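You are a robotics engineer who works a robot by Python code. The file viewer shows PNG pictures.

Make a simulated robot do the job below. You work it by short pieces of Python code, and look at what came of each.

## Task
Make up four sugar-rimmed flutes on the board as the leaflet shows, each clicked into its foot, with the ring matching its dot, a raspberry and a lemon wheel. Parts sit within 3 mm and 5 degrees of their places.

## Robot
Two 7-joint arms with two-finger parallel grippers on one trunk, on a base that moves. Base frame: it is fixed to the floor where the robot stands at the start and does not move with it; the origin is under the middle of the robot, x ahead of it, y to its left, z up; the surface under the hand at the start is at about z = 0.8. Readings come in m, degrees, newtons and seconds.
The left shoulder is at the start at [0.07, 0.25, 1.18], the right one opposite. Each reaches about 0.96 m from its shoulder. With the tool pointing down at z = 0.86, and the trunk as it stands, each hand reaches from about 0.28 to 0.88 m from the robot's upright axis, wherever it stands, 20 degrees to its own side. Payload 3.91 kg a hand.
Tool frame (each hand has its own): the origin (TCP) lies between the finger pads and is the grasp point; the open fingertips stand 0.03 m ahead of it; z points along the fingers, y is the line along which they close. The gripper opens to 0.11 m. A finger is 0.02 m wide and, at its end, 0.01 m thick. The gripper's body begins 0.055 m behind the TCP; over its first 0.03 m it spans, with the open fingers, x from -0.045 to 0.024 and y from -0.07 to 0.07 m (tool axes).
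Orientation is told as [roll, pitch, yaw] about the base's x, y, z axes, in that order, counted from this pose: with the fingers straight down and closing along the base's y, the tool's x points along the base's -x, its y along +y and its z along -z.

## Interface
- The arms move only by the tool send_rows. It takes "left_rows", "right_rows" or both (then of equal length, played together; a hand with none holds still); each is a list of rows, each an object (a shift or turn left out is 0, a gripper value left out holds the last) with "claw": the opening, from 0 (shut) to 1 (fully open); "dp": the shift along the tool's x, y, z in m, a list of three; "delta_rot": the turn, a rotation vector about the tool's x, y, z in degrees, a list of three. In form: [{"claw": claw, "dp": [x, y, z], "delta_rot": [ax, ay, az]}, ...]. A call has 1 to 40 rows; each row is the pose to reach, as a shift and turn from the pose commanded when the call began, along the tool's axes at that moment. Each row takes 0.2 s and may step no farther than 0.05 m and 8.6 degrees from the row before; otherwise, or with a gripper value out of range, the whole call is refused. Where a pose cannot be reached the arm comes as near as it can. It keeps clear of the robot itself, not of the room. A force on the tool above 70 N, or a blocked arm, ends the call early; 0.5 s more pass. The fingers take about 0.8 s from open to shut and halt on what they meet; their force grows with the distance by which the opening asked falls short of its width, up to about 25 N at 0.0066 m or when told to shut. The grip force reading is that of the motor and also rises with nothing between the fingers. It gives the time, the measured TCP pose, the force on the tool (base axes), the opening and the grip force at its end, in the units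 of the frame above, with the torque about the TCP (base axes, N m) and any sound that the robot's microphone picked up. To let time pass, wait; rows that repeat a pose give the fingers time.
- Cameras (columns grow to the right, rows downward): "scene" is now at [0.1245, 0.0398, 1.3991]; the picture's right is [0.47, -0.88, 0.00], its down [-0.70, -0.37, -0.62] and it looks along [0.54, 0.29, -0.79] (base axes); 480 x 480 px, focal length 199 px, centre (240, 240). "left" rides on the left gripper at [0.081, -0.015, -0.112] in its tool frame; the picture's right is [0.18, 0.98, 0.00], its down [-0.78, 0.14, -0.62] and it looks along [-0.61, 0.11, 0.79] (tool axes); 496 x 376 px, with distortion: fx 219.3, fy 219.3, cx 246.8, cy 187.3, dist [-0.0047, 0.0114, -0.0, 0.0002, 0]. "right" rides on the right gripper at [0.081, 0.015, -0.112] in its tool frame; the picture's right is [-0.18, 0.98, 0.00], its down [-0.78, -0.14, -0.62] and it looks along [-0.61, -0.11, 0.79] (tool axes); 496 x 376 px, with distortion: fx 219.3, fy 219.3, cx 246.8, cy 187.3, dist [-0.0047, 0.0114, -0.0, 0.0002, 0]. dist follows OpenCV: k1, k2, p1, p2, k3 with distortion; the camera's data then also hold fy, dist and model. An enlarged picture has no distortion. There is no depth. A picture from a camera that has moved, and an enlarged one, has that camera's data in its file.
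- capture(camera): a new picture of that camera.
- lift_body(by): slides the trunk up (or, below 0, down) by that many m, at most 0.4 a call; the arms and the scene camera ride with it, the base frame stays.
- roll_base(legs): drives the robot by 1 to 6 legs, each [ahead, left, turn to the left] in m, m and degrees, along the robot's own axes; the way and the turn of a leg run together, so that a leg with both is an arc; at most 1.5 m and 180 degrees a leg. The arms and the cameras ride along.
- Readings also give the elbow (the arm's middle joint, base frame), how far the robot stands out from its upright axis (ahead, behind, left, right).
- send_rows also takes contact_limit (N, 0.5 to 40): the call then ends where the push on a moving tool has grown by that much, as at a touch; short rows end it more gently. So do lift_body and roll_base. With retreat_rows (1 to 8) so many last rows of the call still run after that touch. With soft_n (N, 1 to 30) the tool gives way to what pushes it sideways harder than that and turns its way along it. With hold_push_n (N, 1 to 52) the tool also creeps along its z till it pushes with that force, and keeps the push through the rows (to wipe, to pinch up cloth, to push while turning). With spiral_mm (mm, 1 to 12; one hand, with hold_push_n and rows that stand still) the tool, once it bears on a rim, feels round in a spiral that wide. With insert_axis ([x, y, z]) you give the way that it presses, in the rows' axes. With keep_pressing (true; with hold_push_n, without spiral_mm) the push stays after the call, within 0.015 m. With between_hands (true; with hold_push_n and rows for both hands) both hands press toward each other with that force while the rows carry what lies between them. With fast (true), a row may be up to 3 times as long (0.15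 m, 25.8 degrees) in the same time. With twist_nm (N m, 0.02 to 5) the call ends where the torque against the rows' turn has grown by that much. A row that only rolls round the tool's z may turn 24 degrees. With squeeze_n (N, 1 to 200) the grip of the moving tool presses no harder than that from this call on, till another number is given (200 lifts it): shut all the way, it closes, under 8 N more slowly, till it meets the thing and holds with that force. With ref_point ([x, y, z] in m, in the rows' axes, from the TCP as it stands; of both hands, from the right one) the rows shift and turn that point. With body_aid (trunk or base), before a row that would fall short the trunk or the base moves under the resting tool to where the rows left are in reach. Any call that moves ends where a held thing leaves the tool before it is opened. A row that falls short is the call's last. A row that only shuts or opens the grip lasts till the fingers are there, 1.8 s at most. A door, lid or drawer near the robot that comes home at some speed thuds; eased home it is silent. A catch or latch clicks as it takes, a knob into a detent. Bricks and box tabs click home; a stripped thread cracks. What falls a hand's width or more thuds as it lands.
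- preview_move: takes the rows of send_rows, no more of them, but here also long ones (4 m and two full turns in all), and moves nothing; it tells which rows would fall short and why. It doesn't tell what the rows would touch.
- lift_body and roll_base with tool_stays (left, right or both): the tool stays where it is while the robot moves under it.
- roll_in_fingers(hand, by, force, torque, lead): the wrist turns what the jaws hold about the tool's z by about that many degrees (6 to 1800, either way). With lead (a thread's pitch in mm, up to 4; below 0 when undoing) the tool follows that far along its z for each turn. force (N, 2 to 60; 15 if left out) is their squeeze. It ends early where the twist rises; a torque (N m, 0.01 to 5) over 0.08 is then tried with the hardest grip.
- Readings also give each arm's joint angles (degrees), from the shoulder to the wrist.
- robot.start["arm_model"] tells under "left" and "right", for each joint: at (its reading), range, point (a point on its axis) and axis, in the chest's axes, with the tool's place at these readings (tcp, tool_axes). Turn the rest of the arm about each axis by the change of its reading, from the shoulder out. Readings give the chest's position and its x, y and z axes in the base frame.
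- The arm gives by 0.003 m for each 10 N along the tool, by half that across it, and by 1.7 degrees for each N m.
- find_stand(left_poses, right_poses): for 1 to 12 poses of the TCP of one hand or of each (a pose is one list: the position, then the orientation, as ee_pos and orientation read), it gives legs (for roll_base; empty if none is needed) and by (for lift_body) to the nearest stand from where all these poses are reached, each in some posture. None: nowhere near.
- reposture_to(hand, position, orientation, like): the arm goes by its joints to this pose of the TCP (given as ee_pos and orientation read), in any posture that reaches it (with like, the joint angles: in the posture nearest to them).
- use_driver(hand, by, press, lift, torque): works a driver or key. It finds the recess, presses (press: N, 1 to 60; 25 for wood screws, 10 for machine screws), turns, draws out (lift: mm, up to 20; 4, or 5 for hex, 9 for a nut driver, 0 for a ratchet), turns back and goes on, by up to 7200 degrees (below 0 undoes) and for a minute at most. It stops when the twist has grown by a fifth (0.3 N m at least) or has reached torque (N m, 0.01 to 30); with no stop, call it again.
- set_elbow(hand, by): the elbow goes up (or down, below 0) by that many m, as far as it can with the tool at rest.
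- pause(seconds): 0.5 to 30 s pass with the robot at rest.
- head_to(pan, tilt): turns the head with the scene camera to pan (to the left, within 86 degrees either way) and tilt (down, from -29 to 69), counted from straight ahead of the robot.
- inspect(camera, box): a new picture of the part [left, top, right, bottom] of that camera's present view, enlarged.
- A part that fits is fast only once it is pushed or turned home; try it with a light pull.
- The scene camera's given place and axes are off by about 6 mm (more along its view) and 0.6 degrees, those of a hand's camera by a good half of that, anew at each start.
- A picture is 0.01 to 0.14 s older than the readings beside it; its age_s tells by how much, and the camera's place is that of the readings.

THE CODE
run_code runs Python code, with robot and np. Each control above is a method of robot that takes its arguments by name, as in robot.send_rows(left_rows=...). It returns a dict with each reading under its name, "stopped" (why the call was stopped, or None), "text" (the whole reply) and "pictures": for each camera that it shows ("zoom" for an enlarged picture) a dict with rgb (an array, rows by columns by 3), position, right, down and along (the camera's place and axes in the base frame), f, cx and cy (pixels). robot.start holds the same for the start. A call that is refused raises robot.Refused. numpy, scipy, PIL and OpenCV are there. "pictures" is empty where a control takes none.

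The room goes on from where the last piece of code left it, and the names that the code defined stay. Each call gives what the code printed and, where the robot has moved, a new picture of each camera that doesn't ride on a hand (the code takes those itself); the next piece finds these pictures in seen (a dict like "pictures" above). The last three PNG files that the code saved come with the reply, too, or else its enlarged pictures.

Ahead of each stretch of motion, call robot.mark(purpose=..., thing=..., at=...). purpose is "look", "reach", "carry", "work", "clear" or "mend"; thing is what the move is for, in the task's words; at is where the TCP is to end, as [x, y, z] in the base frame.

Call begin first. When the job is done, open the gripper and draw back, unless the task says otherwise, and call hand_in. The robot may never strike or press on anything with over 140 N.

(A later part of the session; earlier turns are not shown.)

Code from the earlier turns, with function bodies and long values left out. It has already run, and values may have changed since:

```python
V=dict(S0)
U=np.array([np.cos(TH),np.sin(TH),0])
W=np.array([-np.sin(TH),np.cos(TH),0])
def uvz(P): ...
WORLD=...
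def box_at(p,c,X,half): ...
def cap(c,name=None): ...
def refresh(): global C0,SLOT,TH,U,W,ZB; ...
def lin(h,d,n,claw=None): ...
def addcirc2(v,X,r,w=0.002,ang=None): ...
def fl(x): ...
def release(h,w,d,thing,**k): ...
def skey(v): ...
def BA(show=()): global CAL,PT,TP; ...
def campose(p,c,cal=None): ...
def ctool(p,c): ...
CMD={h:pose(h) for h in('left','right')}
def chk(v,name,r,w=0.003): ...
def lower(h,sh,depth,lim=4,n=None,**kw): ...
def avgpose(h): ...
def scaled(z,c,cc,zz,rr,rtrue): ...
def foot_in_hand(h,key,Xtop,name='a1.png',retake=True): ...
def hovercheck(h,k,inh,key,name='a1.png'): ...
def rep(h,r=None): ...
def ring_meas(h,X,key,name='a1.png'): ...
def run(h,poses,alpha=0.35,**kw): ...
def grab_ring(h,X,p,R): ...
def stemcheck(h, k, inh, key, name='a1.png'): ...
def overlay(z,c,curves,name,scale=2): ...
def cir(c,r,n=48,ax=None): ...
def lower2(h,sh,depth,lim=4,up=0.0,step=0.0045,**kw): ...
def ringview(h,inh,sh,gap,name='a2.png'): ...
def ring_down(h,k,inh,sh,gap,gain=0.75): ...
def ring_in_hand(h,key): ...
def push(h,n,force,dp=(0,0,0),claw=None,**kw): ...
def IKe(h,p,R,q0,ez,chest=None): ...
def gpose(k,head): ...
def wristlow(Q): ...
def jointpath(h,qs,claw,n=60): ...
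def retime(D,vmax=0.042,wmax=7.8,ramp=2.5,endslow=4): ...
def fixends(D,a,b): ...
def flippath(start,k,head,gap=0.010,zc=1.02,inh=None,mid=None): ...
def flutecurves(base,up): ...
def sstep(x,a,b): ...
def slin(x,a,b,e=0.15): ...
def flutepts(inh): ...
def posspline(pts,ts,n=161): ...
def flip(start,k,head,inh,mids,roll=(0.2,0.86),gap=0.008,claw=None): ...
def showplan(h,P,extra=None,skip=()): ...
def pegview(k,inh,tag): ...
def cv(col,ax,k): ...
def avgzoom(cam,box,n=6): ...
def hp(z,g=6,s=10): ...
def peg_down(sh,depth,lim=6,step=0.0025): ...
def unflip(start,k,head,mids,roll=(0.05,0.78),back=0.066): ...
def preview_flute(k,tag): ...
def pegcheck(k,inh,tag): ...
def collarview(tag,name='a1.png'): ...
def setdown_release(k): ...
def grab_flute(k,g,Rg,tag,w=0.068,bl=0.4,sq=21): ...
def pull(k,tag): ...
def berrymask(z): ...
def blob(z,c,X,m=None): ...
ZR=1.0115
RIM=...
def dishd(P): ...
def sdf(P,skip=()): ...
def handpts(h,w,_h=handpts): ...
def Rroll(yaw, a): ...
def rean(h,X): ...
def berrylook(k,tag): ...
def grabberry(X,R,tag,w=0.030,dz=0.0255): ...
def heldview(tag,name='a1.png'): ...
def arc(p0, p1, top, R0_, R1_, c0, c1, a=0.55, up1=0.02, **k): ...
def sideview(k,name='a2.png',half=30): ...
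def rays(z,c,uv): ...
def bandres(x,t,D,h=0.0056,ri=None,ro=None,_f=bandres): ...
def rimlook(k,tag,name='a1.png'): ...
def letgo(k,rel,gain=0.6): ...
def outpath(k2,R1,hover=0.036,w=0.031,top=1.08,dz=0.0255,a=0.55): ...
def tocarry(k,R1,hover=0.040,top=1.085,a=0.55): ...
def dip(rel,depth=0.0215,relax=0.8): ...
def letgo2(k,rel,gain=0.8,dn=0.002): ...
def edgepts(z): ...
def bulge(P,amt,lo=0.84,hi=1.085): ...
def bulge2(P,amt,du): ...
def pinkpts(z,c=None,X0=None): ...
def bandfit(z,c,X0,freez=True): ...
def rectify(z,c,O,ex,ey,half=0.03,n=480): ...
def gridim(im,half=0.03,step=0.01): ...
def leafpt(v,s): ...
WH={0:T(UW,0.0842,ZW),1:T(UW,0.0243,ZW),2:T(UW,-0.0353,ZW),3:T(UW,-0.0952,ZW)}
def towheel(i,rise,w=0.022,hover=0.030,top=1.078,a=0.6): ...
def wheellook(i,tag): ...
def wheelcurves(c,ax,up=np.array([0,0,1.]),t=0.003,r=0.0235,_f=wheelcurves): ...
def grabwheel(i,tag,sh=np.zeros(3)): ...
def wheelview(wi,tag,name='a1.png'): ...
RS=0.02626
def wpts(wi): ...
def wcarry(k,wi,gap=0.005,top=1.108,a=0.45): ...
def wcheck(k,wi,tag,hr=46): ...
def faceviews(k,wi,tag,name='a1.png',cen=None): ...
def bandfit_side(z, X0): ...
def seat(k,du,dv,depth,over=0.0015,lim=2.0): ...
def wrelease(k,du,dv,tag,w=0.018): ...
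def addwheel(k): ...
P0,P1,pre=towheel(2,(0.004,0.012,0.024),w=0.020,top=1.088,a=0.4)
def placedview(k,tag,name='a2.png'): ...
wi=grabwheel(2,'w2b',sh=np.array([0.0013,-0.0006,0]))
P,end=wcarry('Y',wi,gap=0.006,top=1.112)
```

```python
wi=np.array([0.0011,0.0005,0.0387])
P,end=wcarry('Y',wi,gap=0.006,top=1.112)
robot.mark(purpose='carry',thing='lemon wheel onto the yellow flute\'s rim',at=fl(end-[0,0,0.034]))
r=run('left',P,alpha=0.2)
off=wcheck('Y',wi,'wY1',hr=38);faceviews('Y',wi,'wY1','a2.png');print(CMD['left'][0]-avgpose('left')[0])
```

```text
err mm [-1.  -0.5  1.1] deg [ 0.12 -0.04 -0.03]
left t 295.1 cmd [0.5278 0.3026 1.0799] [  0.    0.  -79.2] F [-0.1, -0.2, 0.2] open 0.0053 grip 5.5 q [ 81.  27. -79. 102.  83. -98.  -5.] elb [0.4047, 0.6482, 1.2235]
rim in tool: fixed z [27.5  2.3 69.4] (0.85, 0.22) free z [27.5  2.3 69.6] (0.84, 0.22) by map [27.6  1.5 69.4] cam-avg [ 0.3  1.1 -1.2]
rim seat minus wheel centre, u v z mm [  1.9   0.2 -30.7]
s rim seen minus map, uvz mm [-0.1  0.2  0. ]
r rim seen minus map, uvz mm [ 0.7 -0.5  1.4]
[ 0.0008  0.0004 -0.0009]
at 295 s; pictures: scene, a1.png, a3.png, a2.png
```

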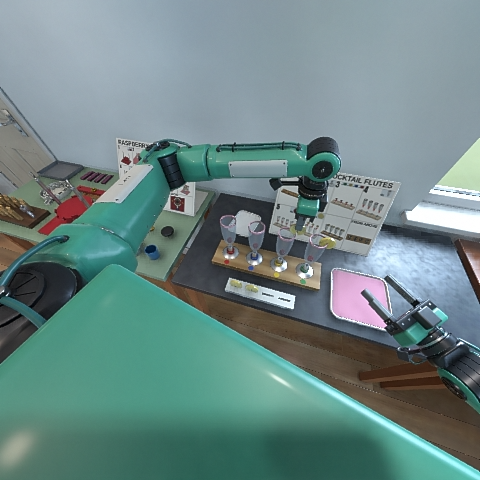

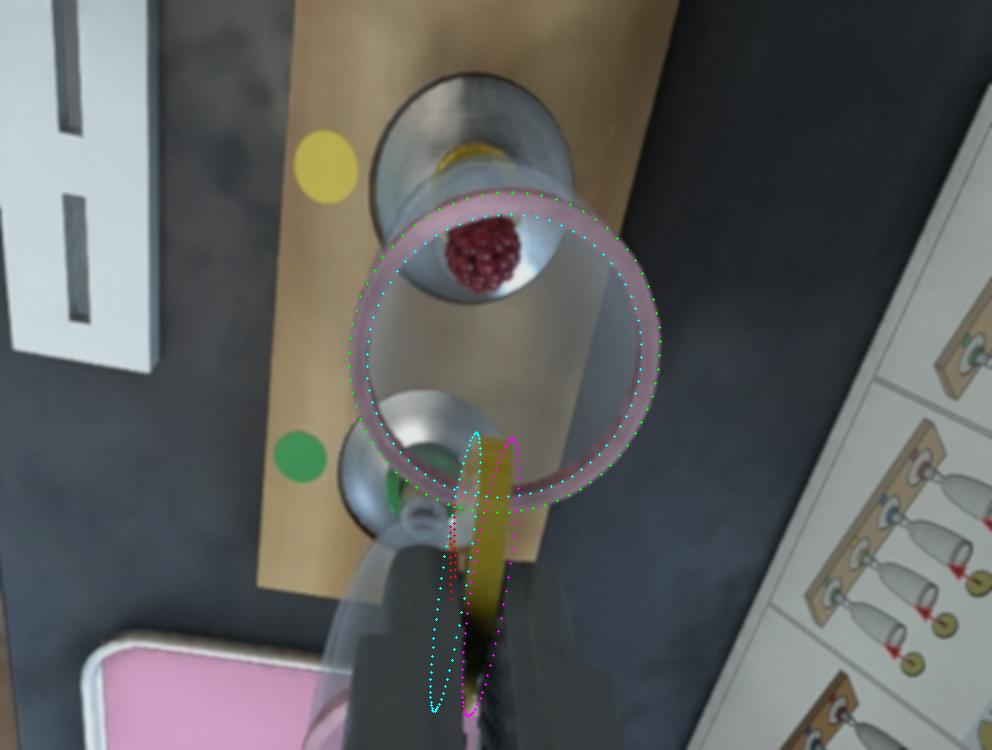

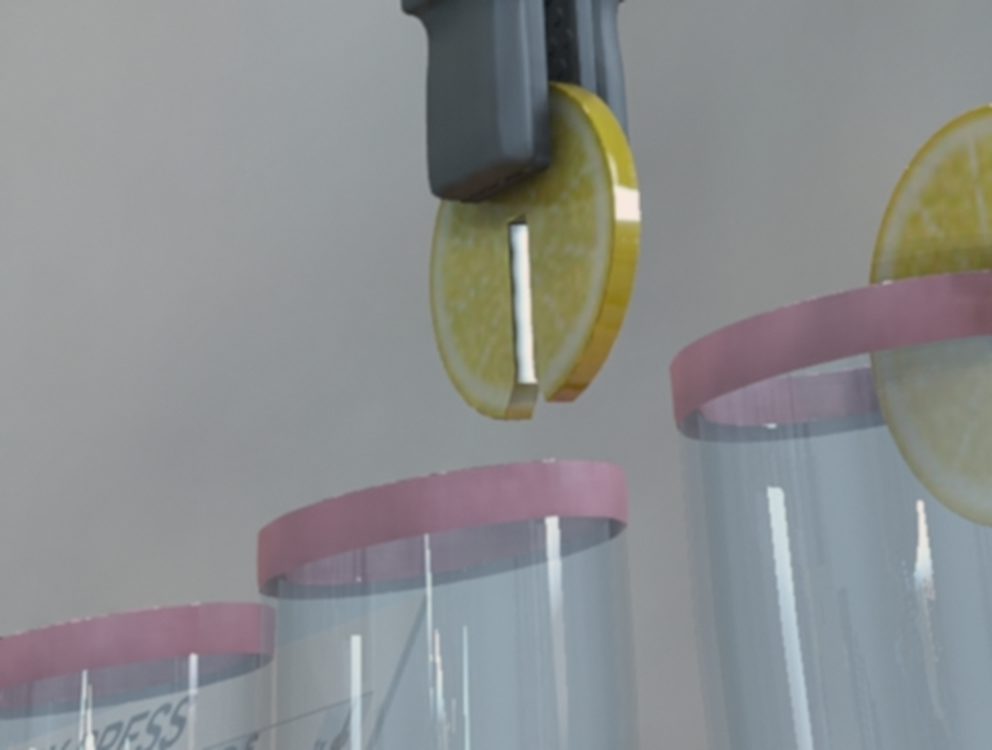

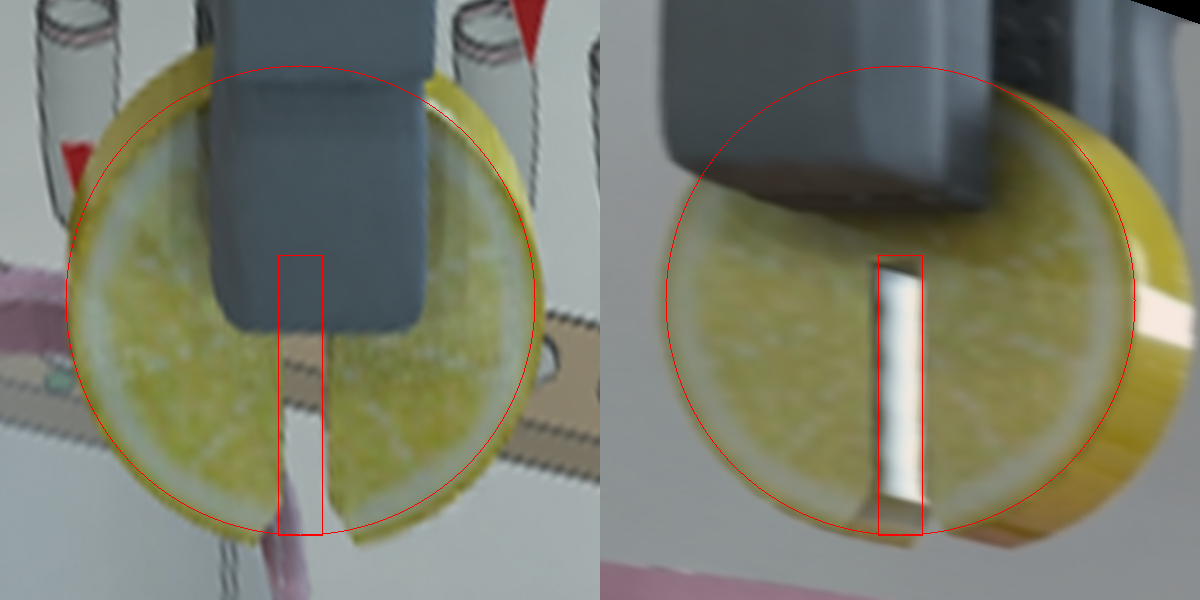

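```python
wi=np.array([0.00065,0.0005,0.0396])
r=seat('Y',0.0017,0.0005,0.0298+0.0045-0.0005)
off=wcheck('Y',wi,'wY2',hr=38);faceviews('Y',wi,'wY2','a2.png')
```

```text
err mm [-1.1  1.1  0. ] deg [ 0.14 -0.05  0.02]
left t 297.6 cmd [0.5292 0.3037 1.0462] [  0.    0.  -79.2] F [-0.7, 0.9, 0.5] open 0.0053 grip 5.4 q [ 78.  28. -81. 102.  80. -96.  -6.] elb [0.4002, 0.6502, 1.2063]
STOPPED stopped in row 9 (left hand): the force on the tool changed by as much as was asked; the commanded pose now lies on the row's line, as far along as the tool got
rim in tool: fixed z [26.   1.2 34.8] (0.75, 0.23) free z [25.8  1.3 36.2] (0.72, 0.19) by map [25.5 -0.2 34.8] cam-avg [ 0.1  0.2 -1. ]
rim seat minus wheel centre, u v z mm [ 0.8 -1.   4.1]
s rim seen minus map, uvz mm [-0.3  0.1  0. ]
r rim seen minus map, uvz mm [ 0.5 -0.3  1.4]
at 298 s; pictures: scene, a1.png, a3.png, a2.png
```

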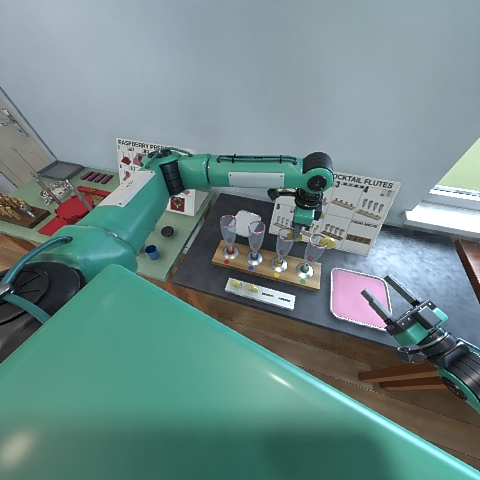

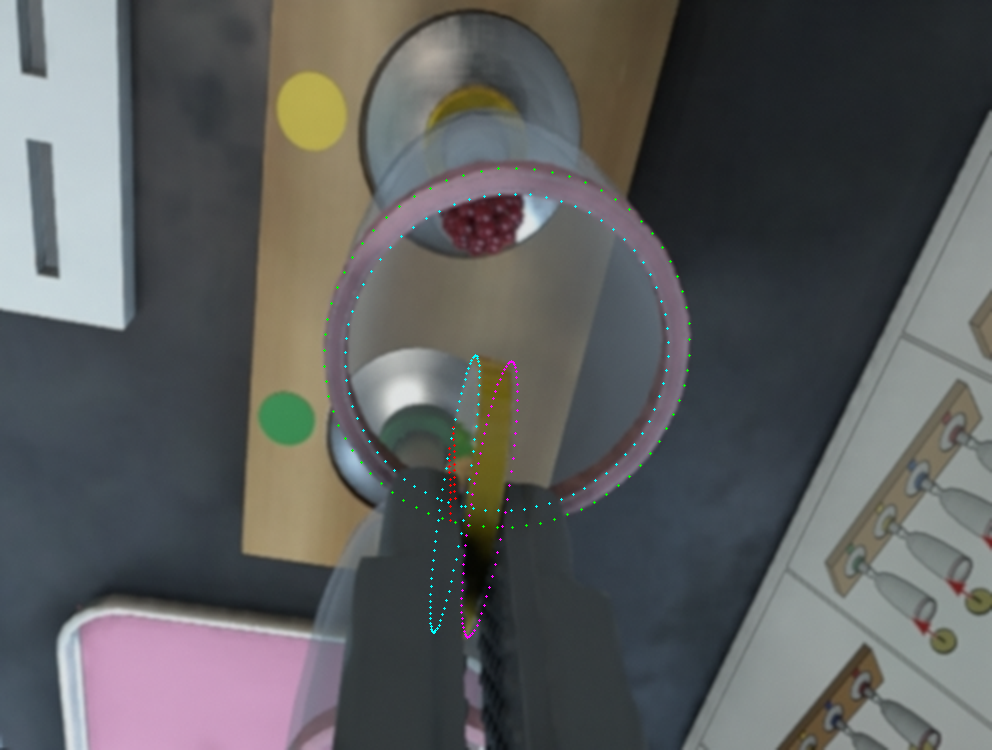

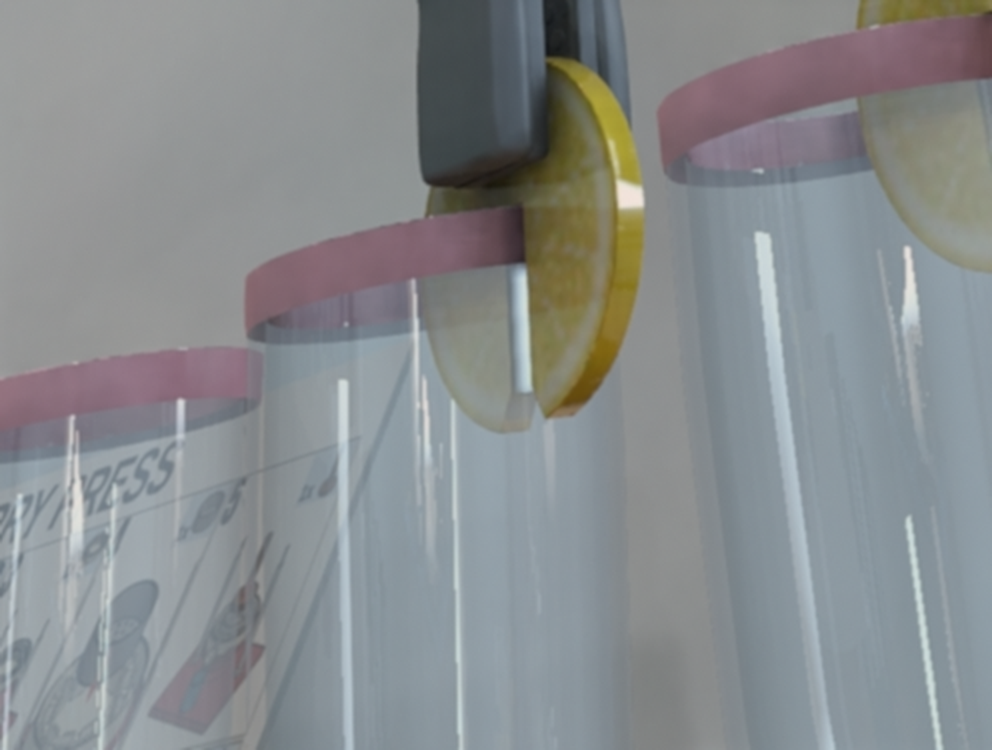

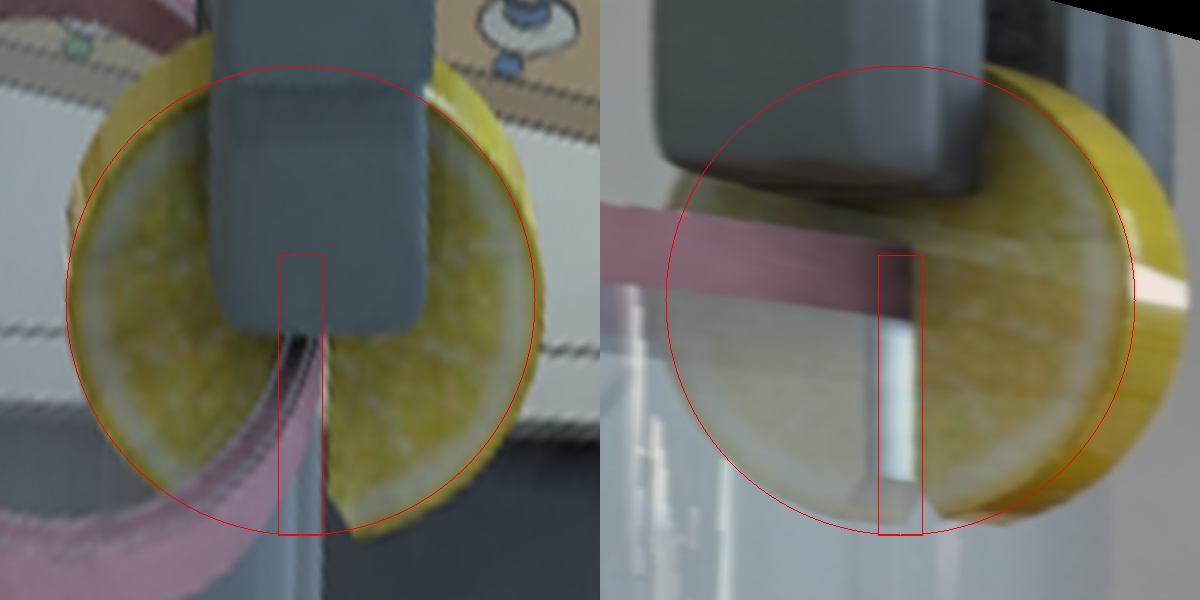

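```python
r=wrelease('Y',0,0,'wY3')
addwheel('Y')
P0,P1,pre=towheel(1,(0.004,0.012,0.025),w=0.020,top=1.088,a=0.4)
Q=showplan('left',P1)
```

```text
err mm [ 0.9 -0.1 -0.5] deg [0.18 0.1  0.01]
left t 298.1 cmd [0.5293 0.3036 1.0462] [  0.    0.1 -79.2] F [0.1, 0.3, 0.5] open 0.0183 grip 0.1 q [ 78.  28. -81. 102.  80. -96.  -6.] elb [0.4002, 0.6502, 1.2063]
   left_mean force : [-0.2, 0.18, 0.34]
   right_mean force : [-0.14, -0.01, 0.03]
rim in tool: fixed z [26.2  0.5 34.3] (0.75, 0.21) free z [26.   0.6 35.4] (0.78, 0.23) by map [26.8 -1.6 34.3] cam-avg [-0.1 -0.2 -0.7]
rim seat minus wheel centre, u v z mm [ 0.1 -0.8  4.9]
s rim seen minus map, uvz mm [-0.2  0.1  0. ]
r rim seen minus map, uvz mm [ 0.5 -0.3  1.4]
10 rows [(('tip', 'w1'), 17, 9), (('tip', 'LY'), 21, 0), (('tip', 'w0'), 31, 9), (('body', 'FB'), 32, 6), (('body', 'FY'), 38, 6), (('tip', 'FY'), 42, 0)]
[[ 80.  29. -79. 104.  83. -98.  -5.]
 [ 70.  43. -84. 128.  74. -93.   5.]] [ 62.  43. -91. 124.  61. -85.   3.] elbow [0.31 0.74 1.13] 0.0 (np.float64(0.088), 'FB', 9) every row is in reach
at 298 s; pictures: scene, a1.png, a3.png, a2.png
```

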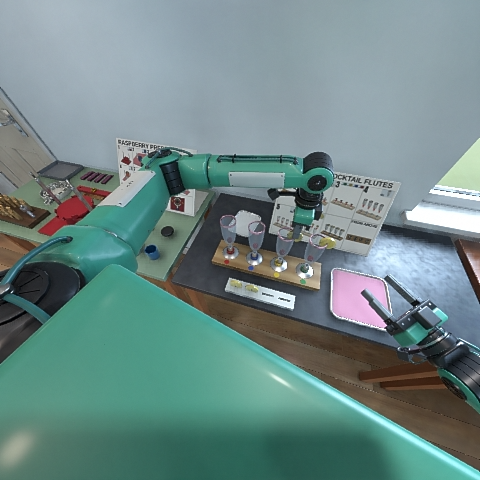

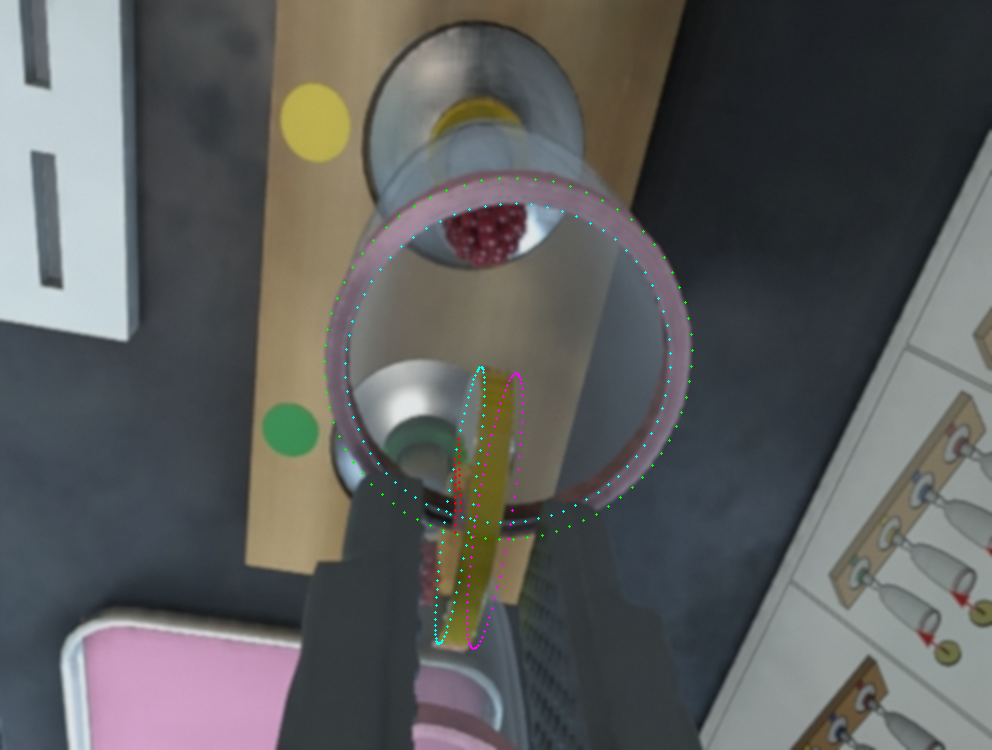

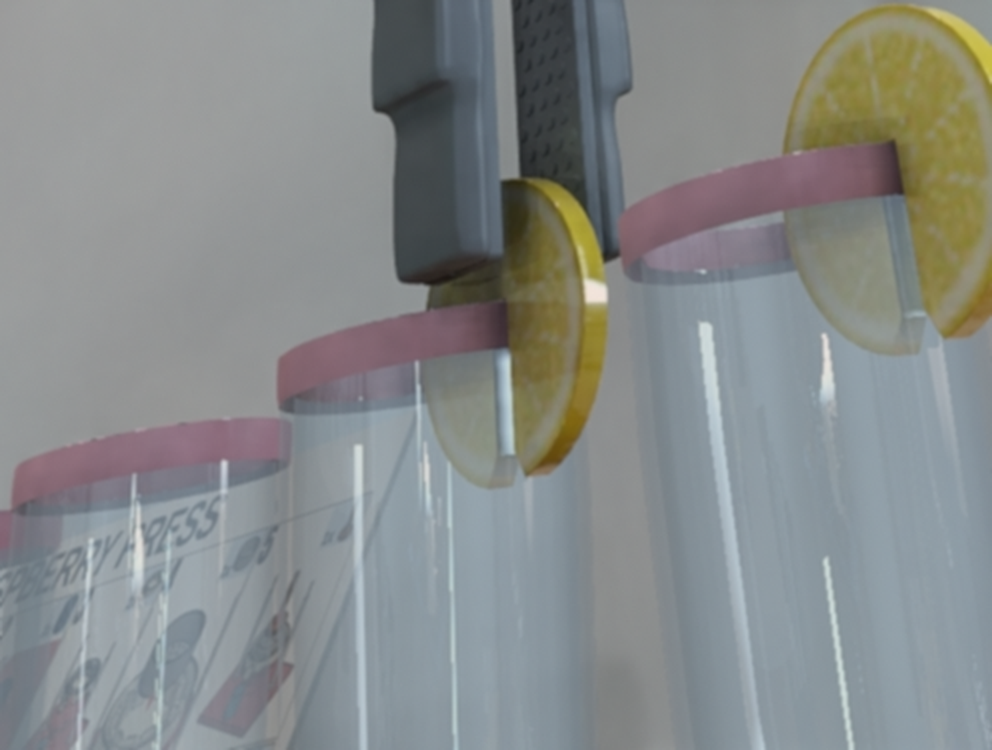

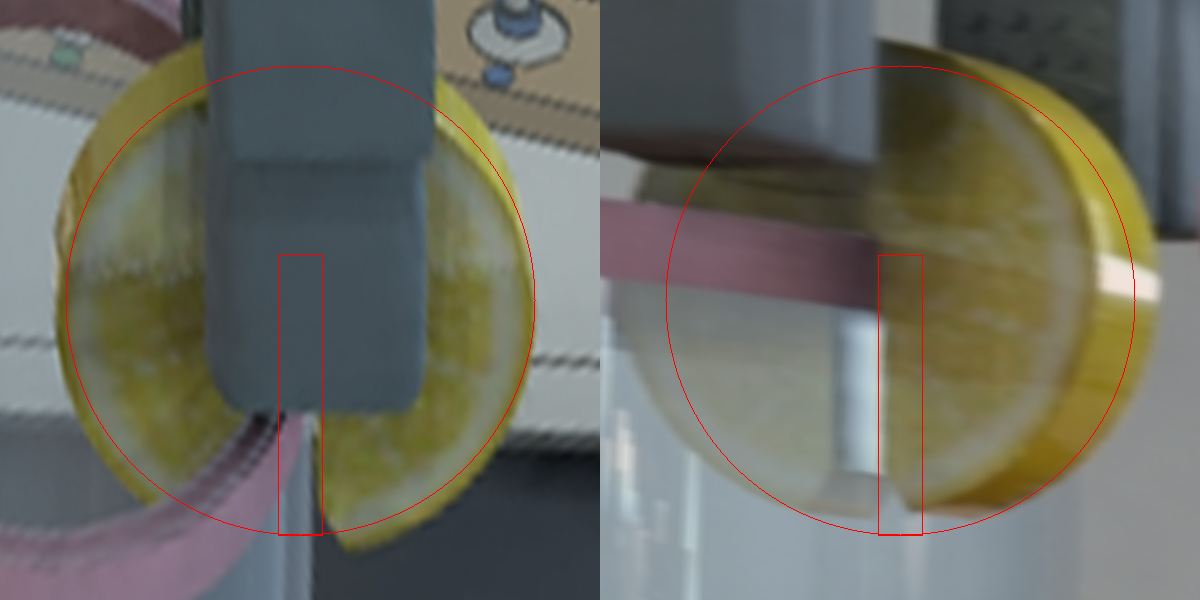

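```python
robot.mark(purpose='reach',thing='third lemon wheel',at=fl(WH[1]+[0,0,0.039]))
r=run('left',P0+P1,alpha=0.25)
wheellook(1,'w1a');print(CMD['left'][0]-avgpose('left')[0])
placedview('Y','wY4')
```

```text
err mm [ 2.2  1.1 -1.6] deg [ 0.14  0.18 -0.07]
left t 301.1 cmd [0.3784 0.3783 0.8983] [ -0.    0.  -79.2] F [0.1, -0.5, -0.3] open 0.0199 grip 0.0 q [ 62.  43. -91. 124.  61. -85.   4.] elb [0.3125, 0.7429, 1.1303]
wheel in tool by map [-0.9 -2.1 67.4] cam-avg [ 0.8 -0.6 -0.4]
[-0.0016 -0.0008  0.0012]
s rim seen minus map, uvz mm [-0.   0.1  0. ]
r rim seen minus map, uvz mm [ 0.5 -0.3  1.4]
at 301 s; pictures: scene, a1.png, a2.png
```

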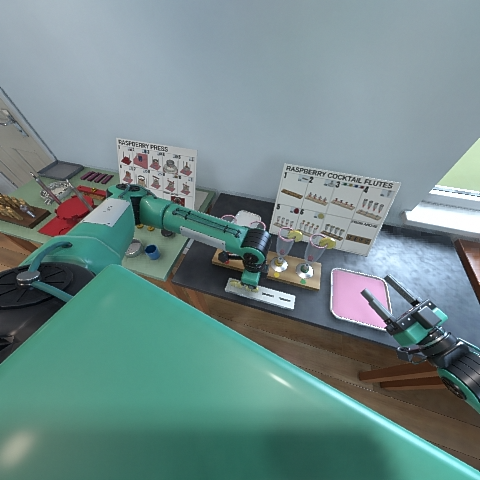

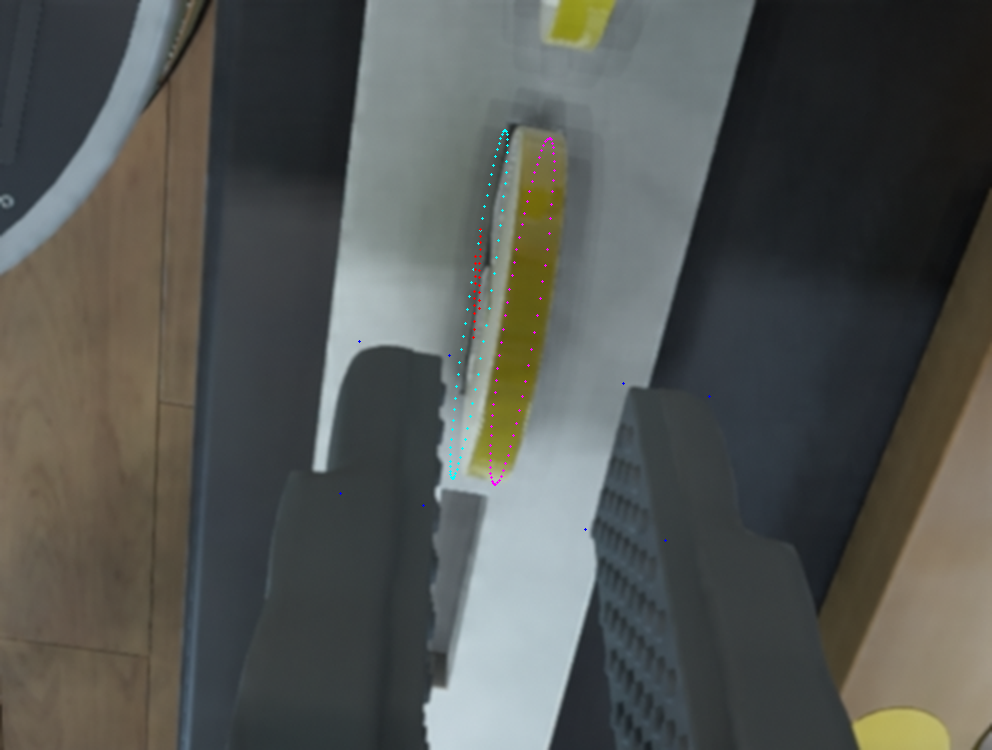

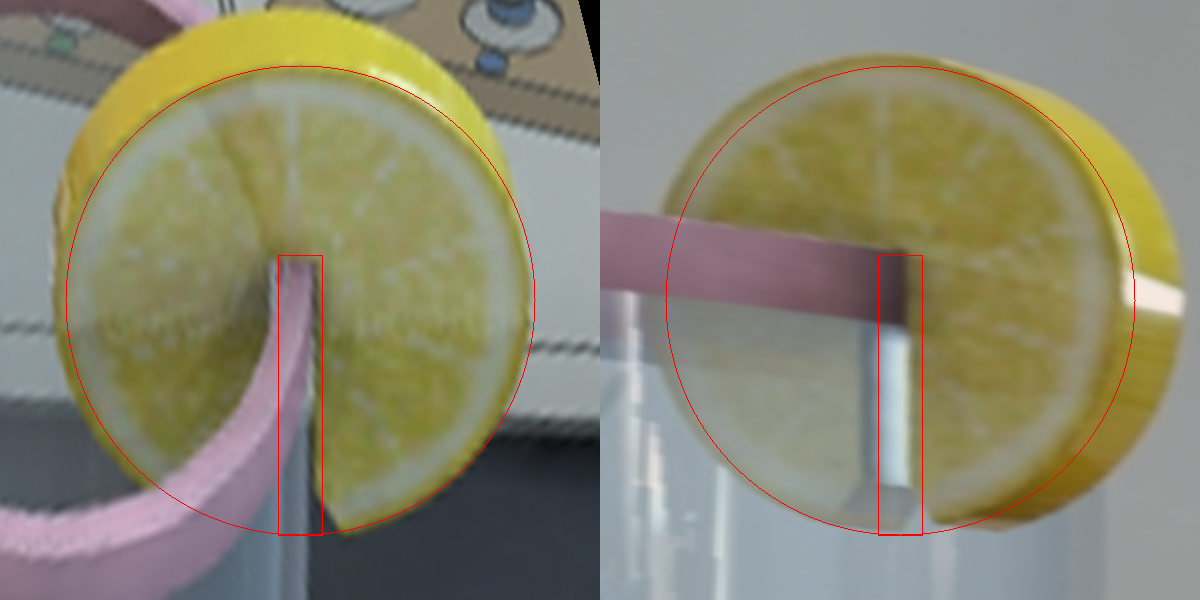

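```python
print(WH[1],CMD['left'][0])
wi=grabwheel(1,'w1b',sh=np.array([0.0010,0.0,0]))
WORLD.pop('w1')
P,end=wcarry('B',wi,gap=0.006,top=1.112)
Q=showplan('left',[(p,R,0.005) for p,R,_ in P],wpts(wi),skip=('rack','table'))
```

```text
[0.3779 0.378  0.8297] [0.3784 0.3783 0.8983]
err mm [ 0.5 -0.1  0.4] deg [-0.05 -0.12 -0.14]
left t 303.2 cmd [0.379  0.378  0.8688] [  0.   -0.  -79.2] F [-0.6, 0.3, 2.0] open 0.0057 grip 4.0 q [ 59.  42. -92. 122.  58. -83.   3.] elb [0.3081, 0.7409, 1.1163]
wheel in tool by map [ 0.4 -1.5 39.4]
15 rows [(('held', 'FB'), 8, 14), (('held', 'w0'), 13, 0), (('tip', 'w0'), 27, 0), (('fing', 'w0'), 30, 0), (('held', 'FY'), 31, 14), (('body', 'FB'), 32, 4)]
[[  59.   42.  -92.  121.   58.  -82.    2.]
 [  68.   44.  -85.  128.   71.  -91.    4.]
 [  81.   42.  -76.  115.   87. -100.   -7.]] [ 79.  41. -77. 110.  84. -98. -12.] elbow [0.35 0.73 1.22] 0.0 (np.float64(0.073), 'FB', 0) every row is in reach
at 303 s; pictures: scene, a1.png
```

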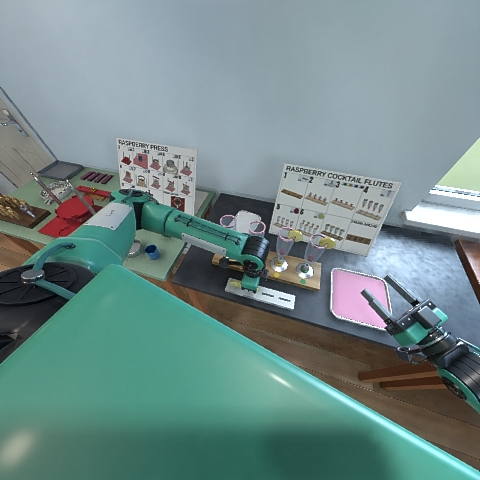

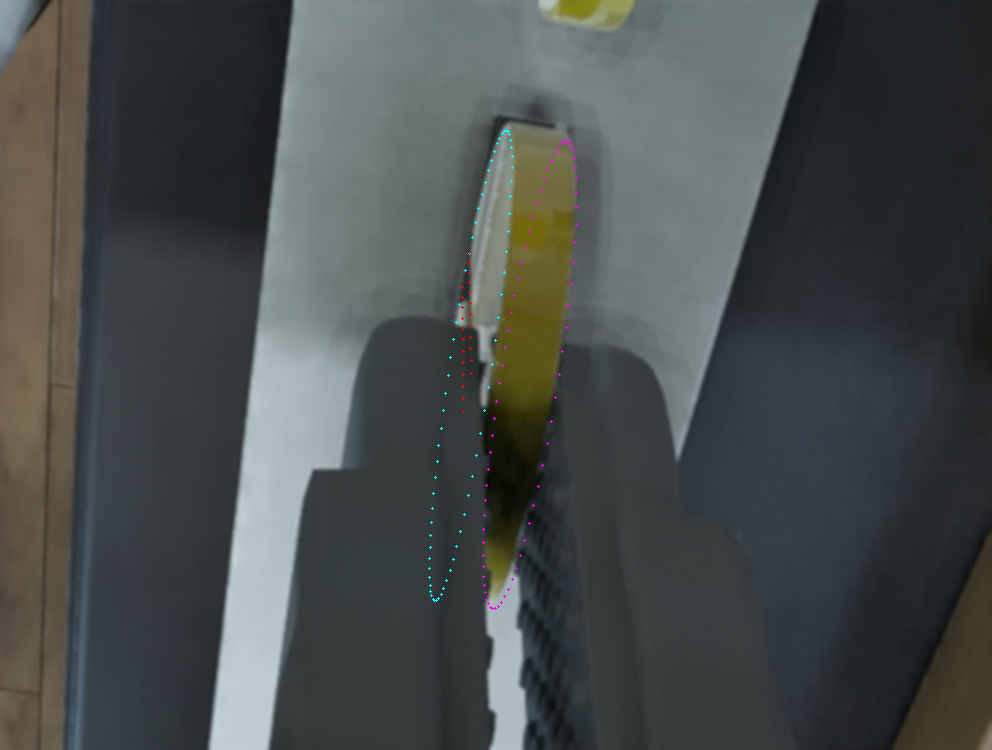

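```python
wi=np.array([0.0007,0.0004,0.0403])
P,end=wcarry('B',wi,gap=0.006,top=1.113)
robot.mark(purpose='carry',thing='lemon wheel onto the blue flute\'s rim',at=fl(end-[0,0,0.034]))
r=run('left',P,alpha=0.2)
off=wcheck('B',wi,'wB1',hr=32);faceviews('B',wi,'wB1','a2.png');print(CMD['left'][0]-avgpose('left')[0])
```

```text
err mm [-2.3 -1.7 -0.2] deg [-0.05 -0.1  -0.11]
left t 306.5 cmd [0.5089 0.4008 1.0813] [  0.   -0.  -79.2] F [-0.1, 0.1, -1.0] open 0.0057 grip 4.1 q [ 78.  42. -77. 111.  84. -98. -11.] elb [0.3486, 0.7345, 1.2247]
rim in tool: fixed z [27.4  3.5 69.6] (0.86, 0.2) free z [27.2  3.7 70.6] (0.89, 0.22) by map [28.3  2.8 69.6] cam-avg [-0.7  1.1 -0.8]
rim seat minus wheel centre, u v z mm [  3.3   0.3 -29.9]
s rim seen minus map, uvz mm [-0.1  0.   0. ]
r rim seen minus map, uvz mm [ 0.7 -0.4  1.4]
[0.0018 0.0014 0.0001]
at 307 s; pictures: scene, a1.png, a3.png, a2.png
```

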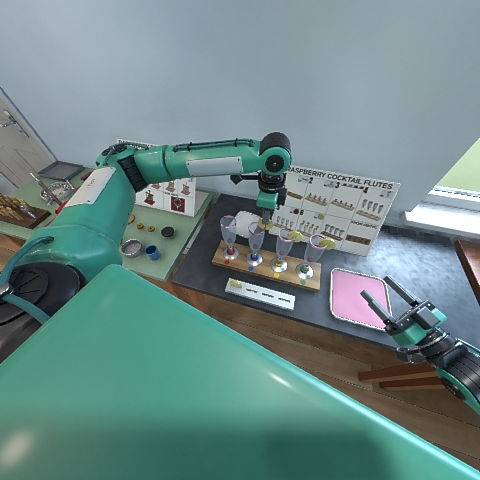

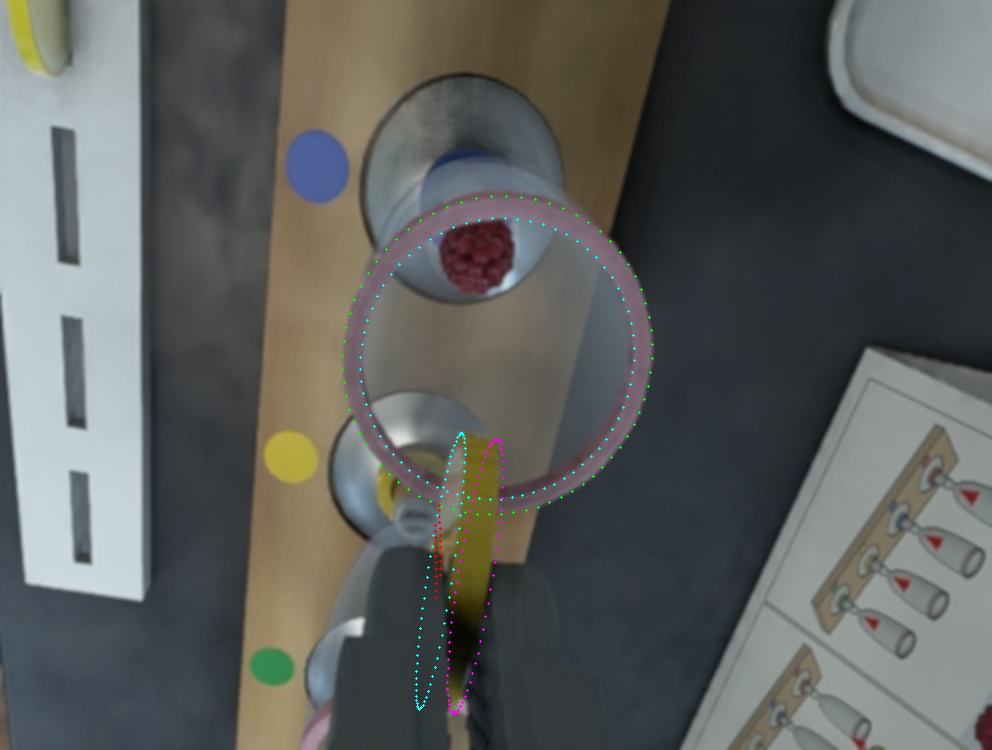

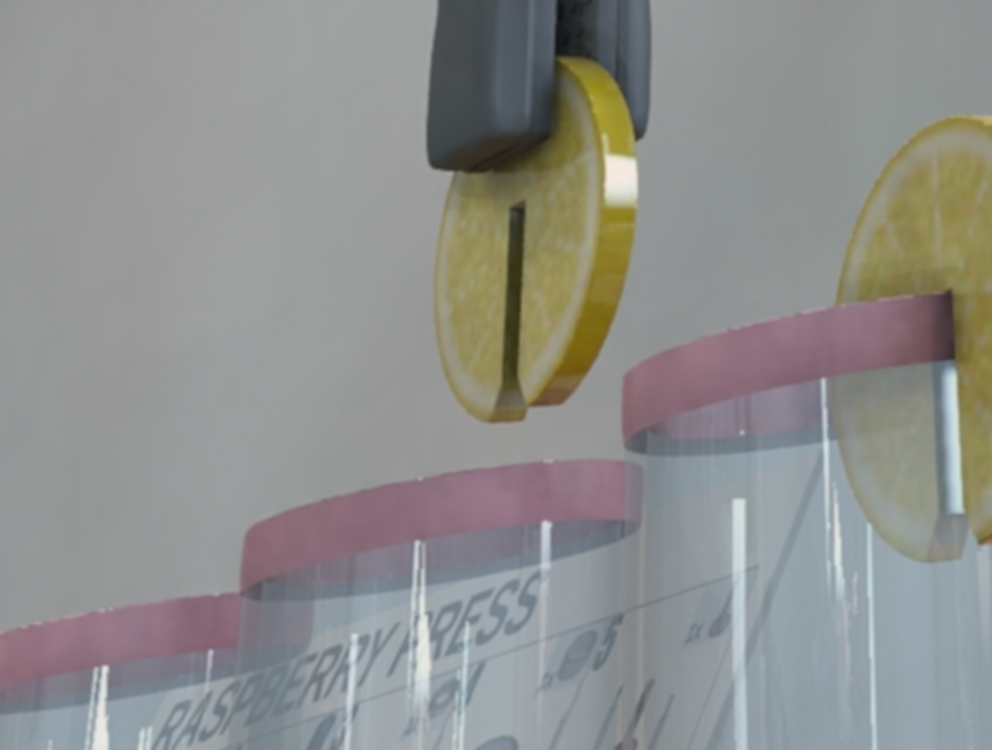

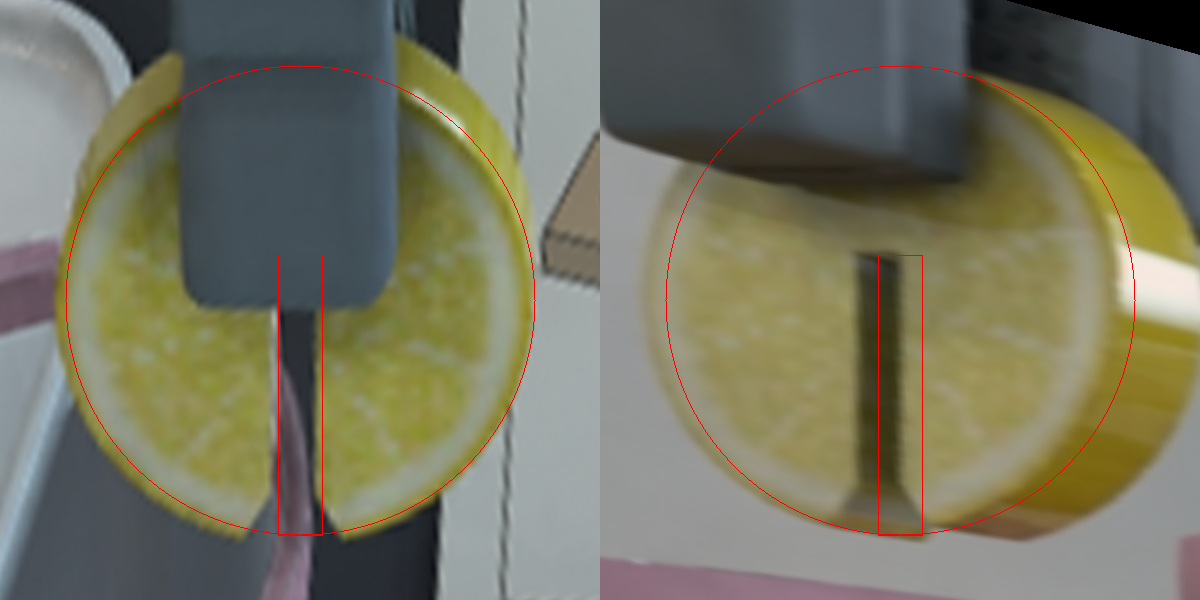

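```python
def seat(k,du,dv,depth,over=0.0015,lim=2.0):
    p,R=CMD['left'];q=p+du*U+dv*W
    zs=list(np.arange(0.002,depth-0.004,0.0046))+list(np.linspace(depth-0.003,depth+over,3))
    robot.mark(purpose='carry',thing='lemon wheel onto the rim',at=fl(q-[0,0,depth]))
    return run('left',[(q-[0,0,z],R,None) for z in zs],contact_limit=lim,alpha=0.2)
r=seat('B',0.0033,-0.0006,0.0294+0.0045)
off=wcheck('B',wi,'wB2',hr=32);faceviews('B',wi,'wB2','a2.png')
```

```text
err mm [-2.   1.2  0.1] deg [-0.08 -0.08  0.  ]
left t 309.2 cmd [0.5119 0.4011 1.0484] [  0.   -0.  -79.2] F [0.1, 0.6, -0.3] open 0.0057 grip 3.4 q [ 76.  42. -78. 110.  80. -96. -12.] elb [0.3456, 0.7366, 1.2054]
STOPPED stopped in row 10 (left hand): the force on the tool changed by as much as was asked; the commanded pose now lies on the row's line, as far along as the tool got
rim in tool: fixed z [26.5 -0.2 36.8] (0.83, 0.23) free z [26.5 -0.2 37.1] (0.82, 0.22) by map [26.3 -0.7 36.8] cam-avg [ 0.2 -0.3 -0.4]
rim seat minus wheel centre, u v z mm [-0.6 -0.5  3.3]
s rim seen minus map, uvz mm [-0.3 -0.2  0. ]
r rim seen minus map, uvz mm [ 0.7 -0.4  1.4]
at 309 s; pictures: scene, a1.png, a3.png, a2.png
```

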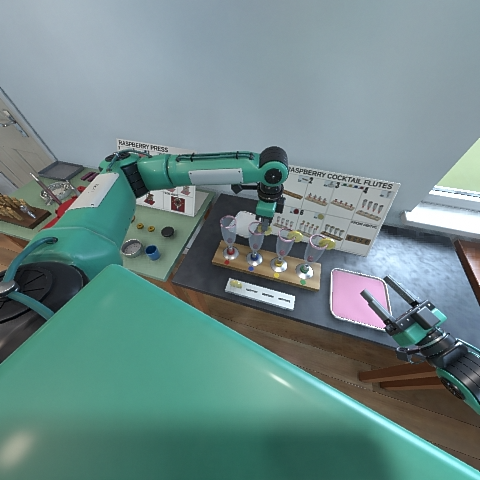

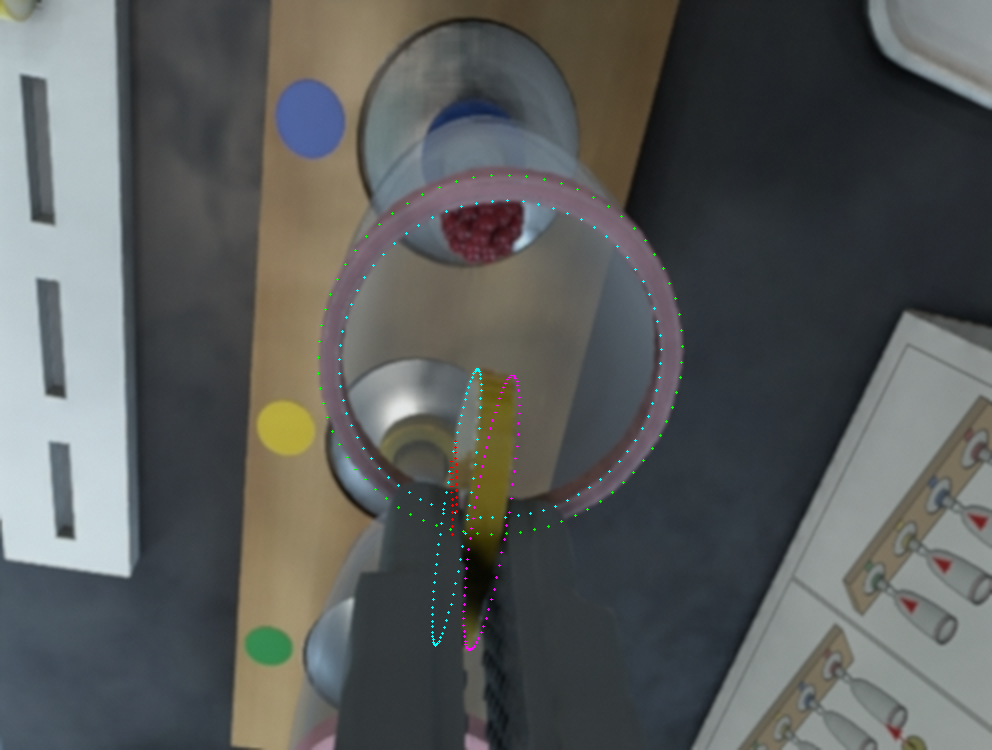

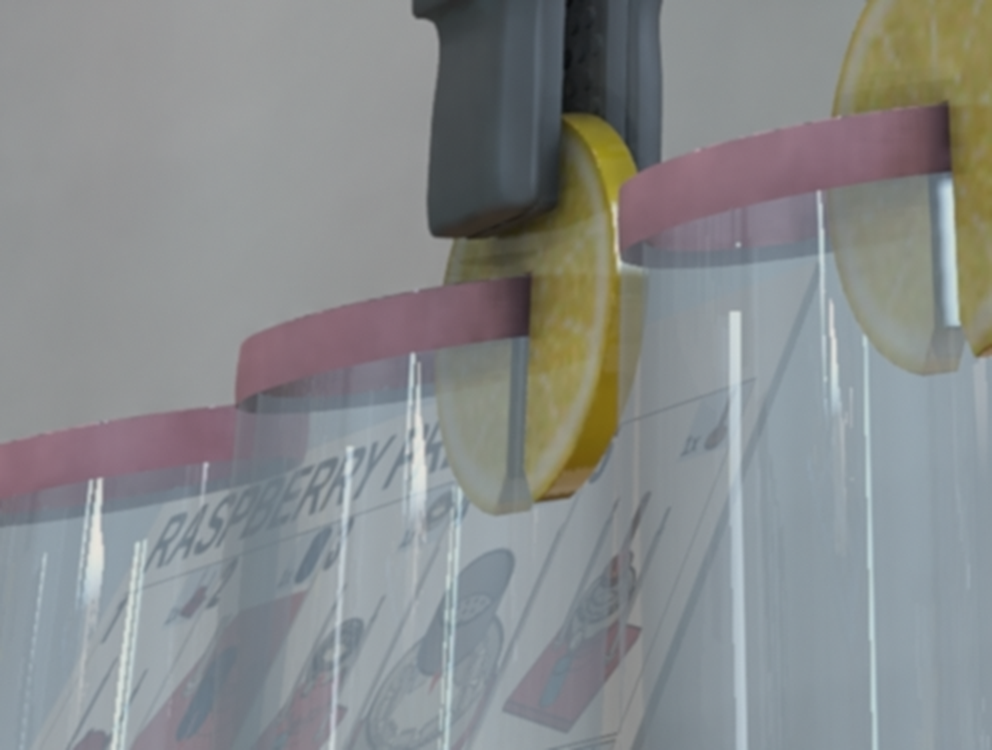

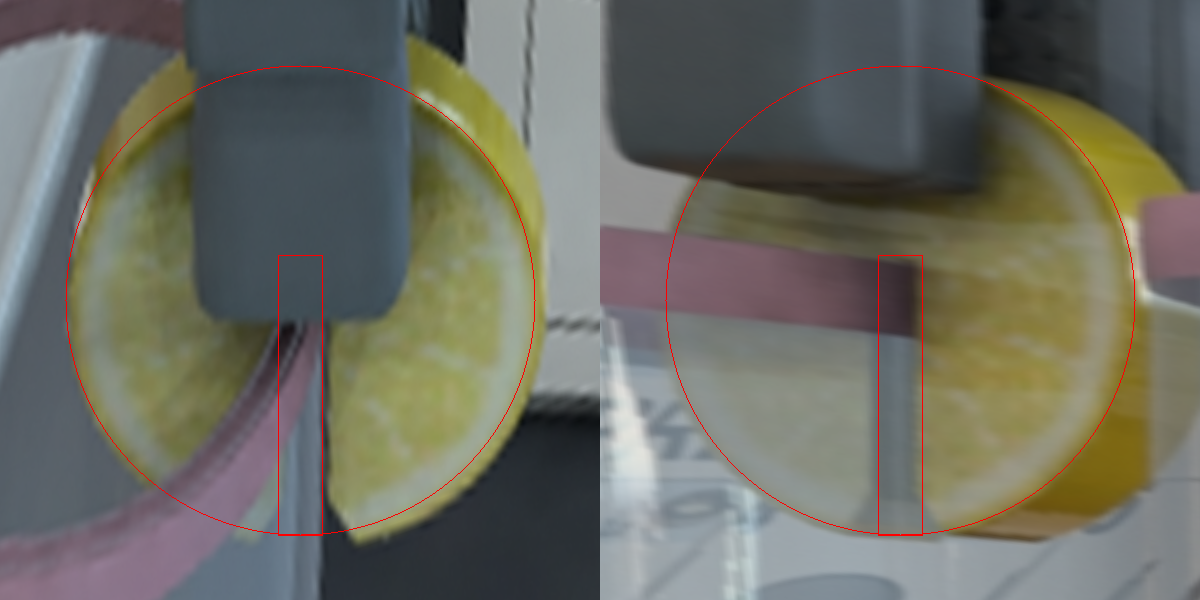

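```python
r=wrelease('B',0,0,'wB3')
addwheel('B')
P0,P1,pre=towheel(0,(0.004,0.012,0.025),w=0.020,top=1.088,a=0.4)
Q=showplan('left',P1)
```

```text
err mm [-0.   1.5 -0. ] deg [0.05 0.01 0.01]
left t 309.7 cmd [0.5118 0.4012 1.0483] [  0.   -0.  -79.2] F [0.0, -0.1, 0.4] open 0.0177 grip 0.0 q [ 76.  42. -78. 110.  80. -96. -12.] elb [0.3493, 0.7367, 1.2078]
   left_mean force : [-0.05, 0.11, 0.03]
   right_mean force : [0.22, 0.23, 0.0]
rim in tool: fixed z [26.3 -0.8 36.8] (0.81, 0.24) free z [26.5 -0.9 36. ] (0.8, 0.22) by map [26.  -2.3 36.8] cam-avg [ 0.4  0.1 -0.3]
rim seat minus wheel centre, u v z mm [-1.3 -0.6  3.9]
s rim seen minus map, uvz mm [-0.1 -0.1  0. ]
r rim seen minus map, uvz mm [ 0.7 -0.4  1.4]
9 rows [(('tip', 'w0'), 17, 8), (('tip', 'LB'), 23, 0), (('body', 'FB'), 33, 5), (('fing', 'w0'), 43, 8), (('tip', 'FB'), 44, 0), (('body', 'FR'), 46, 5)]
[[ 78.  43. -76. 112.  84. -98. -11.]
 [ 64.  54. -84. 131.  69. -88.  -2.]] [ 58.  53. -89. 127.  60. -83.  -3.] elbow [0.26 0.79 1.15] 0.0 (np.float64(0.09), 'FB', 8) every row is in reach
at 310 s; pictures: scene, a1.png, a3.png, a2.png
```

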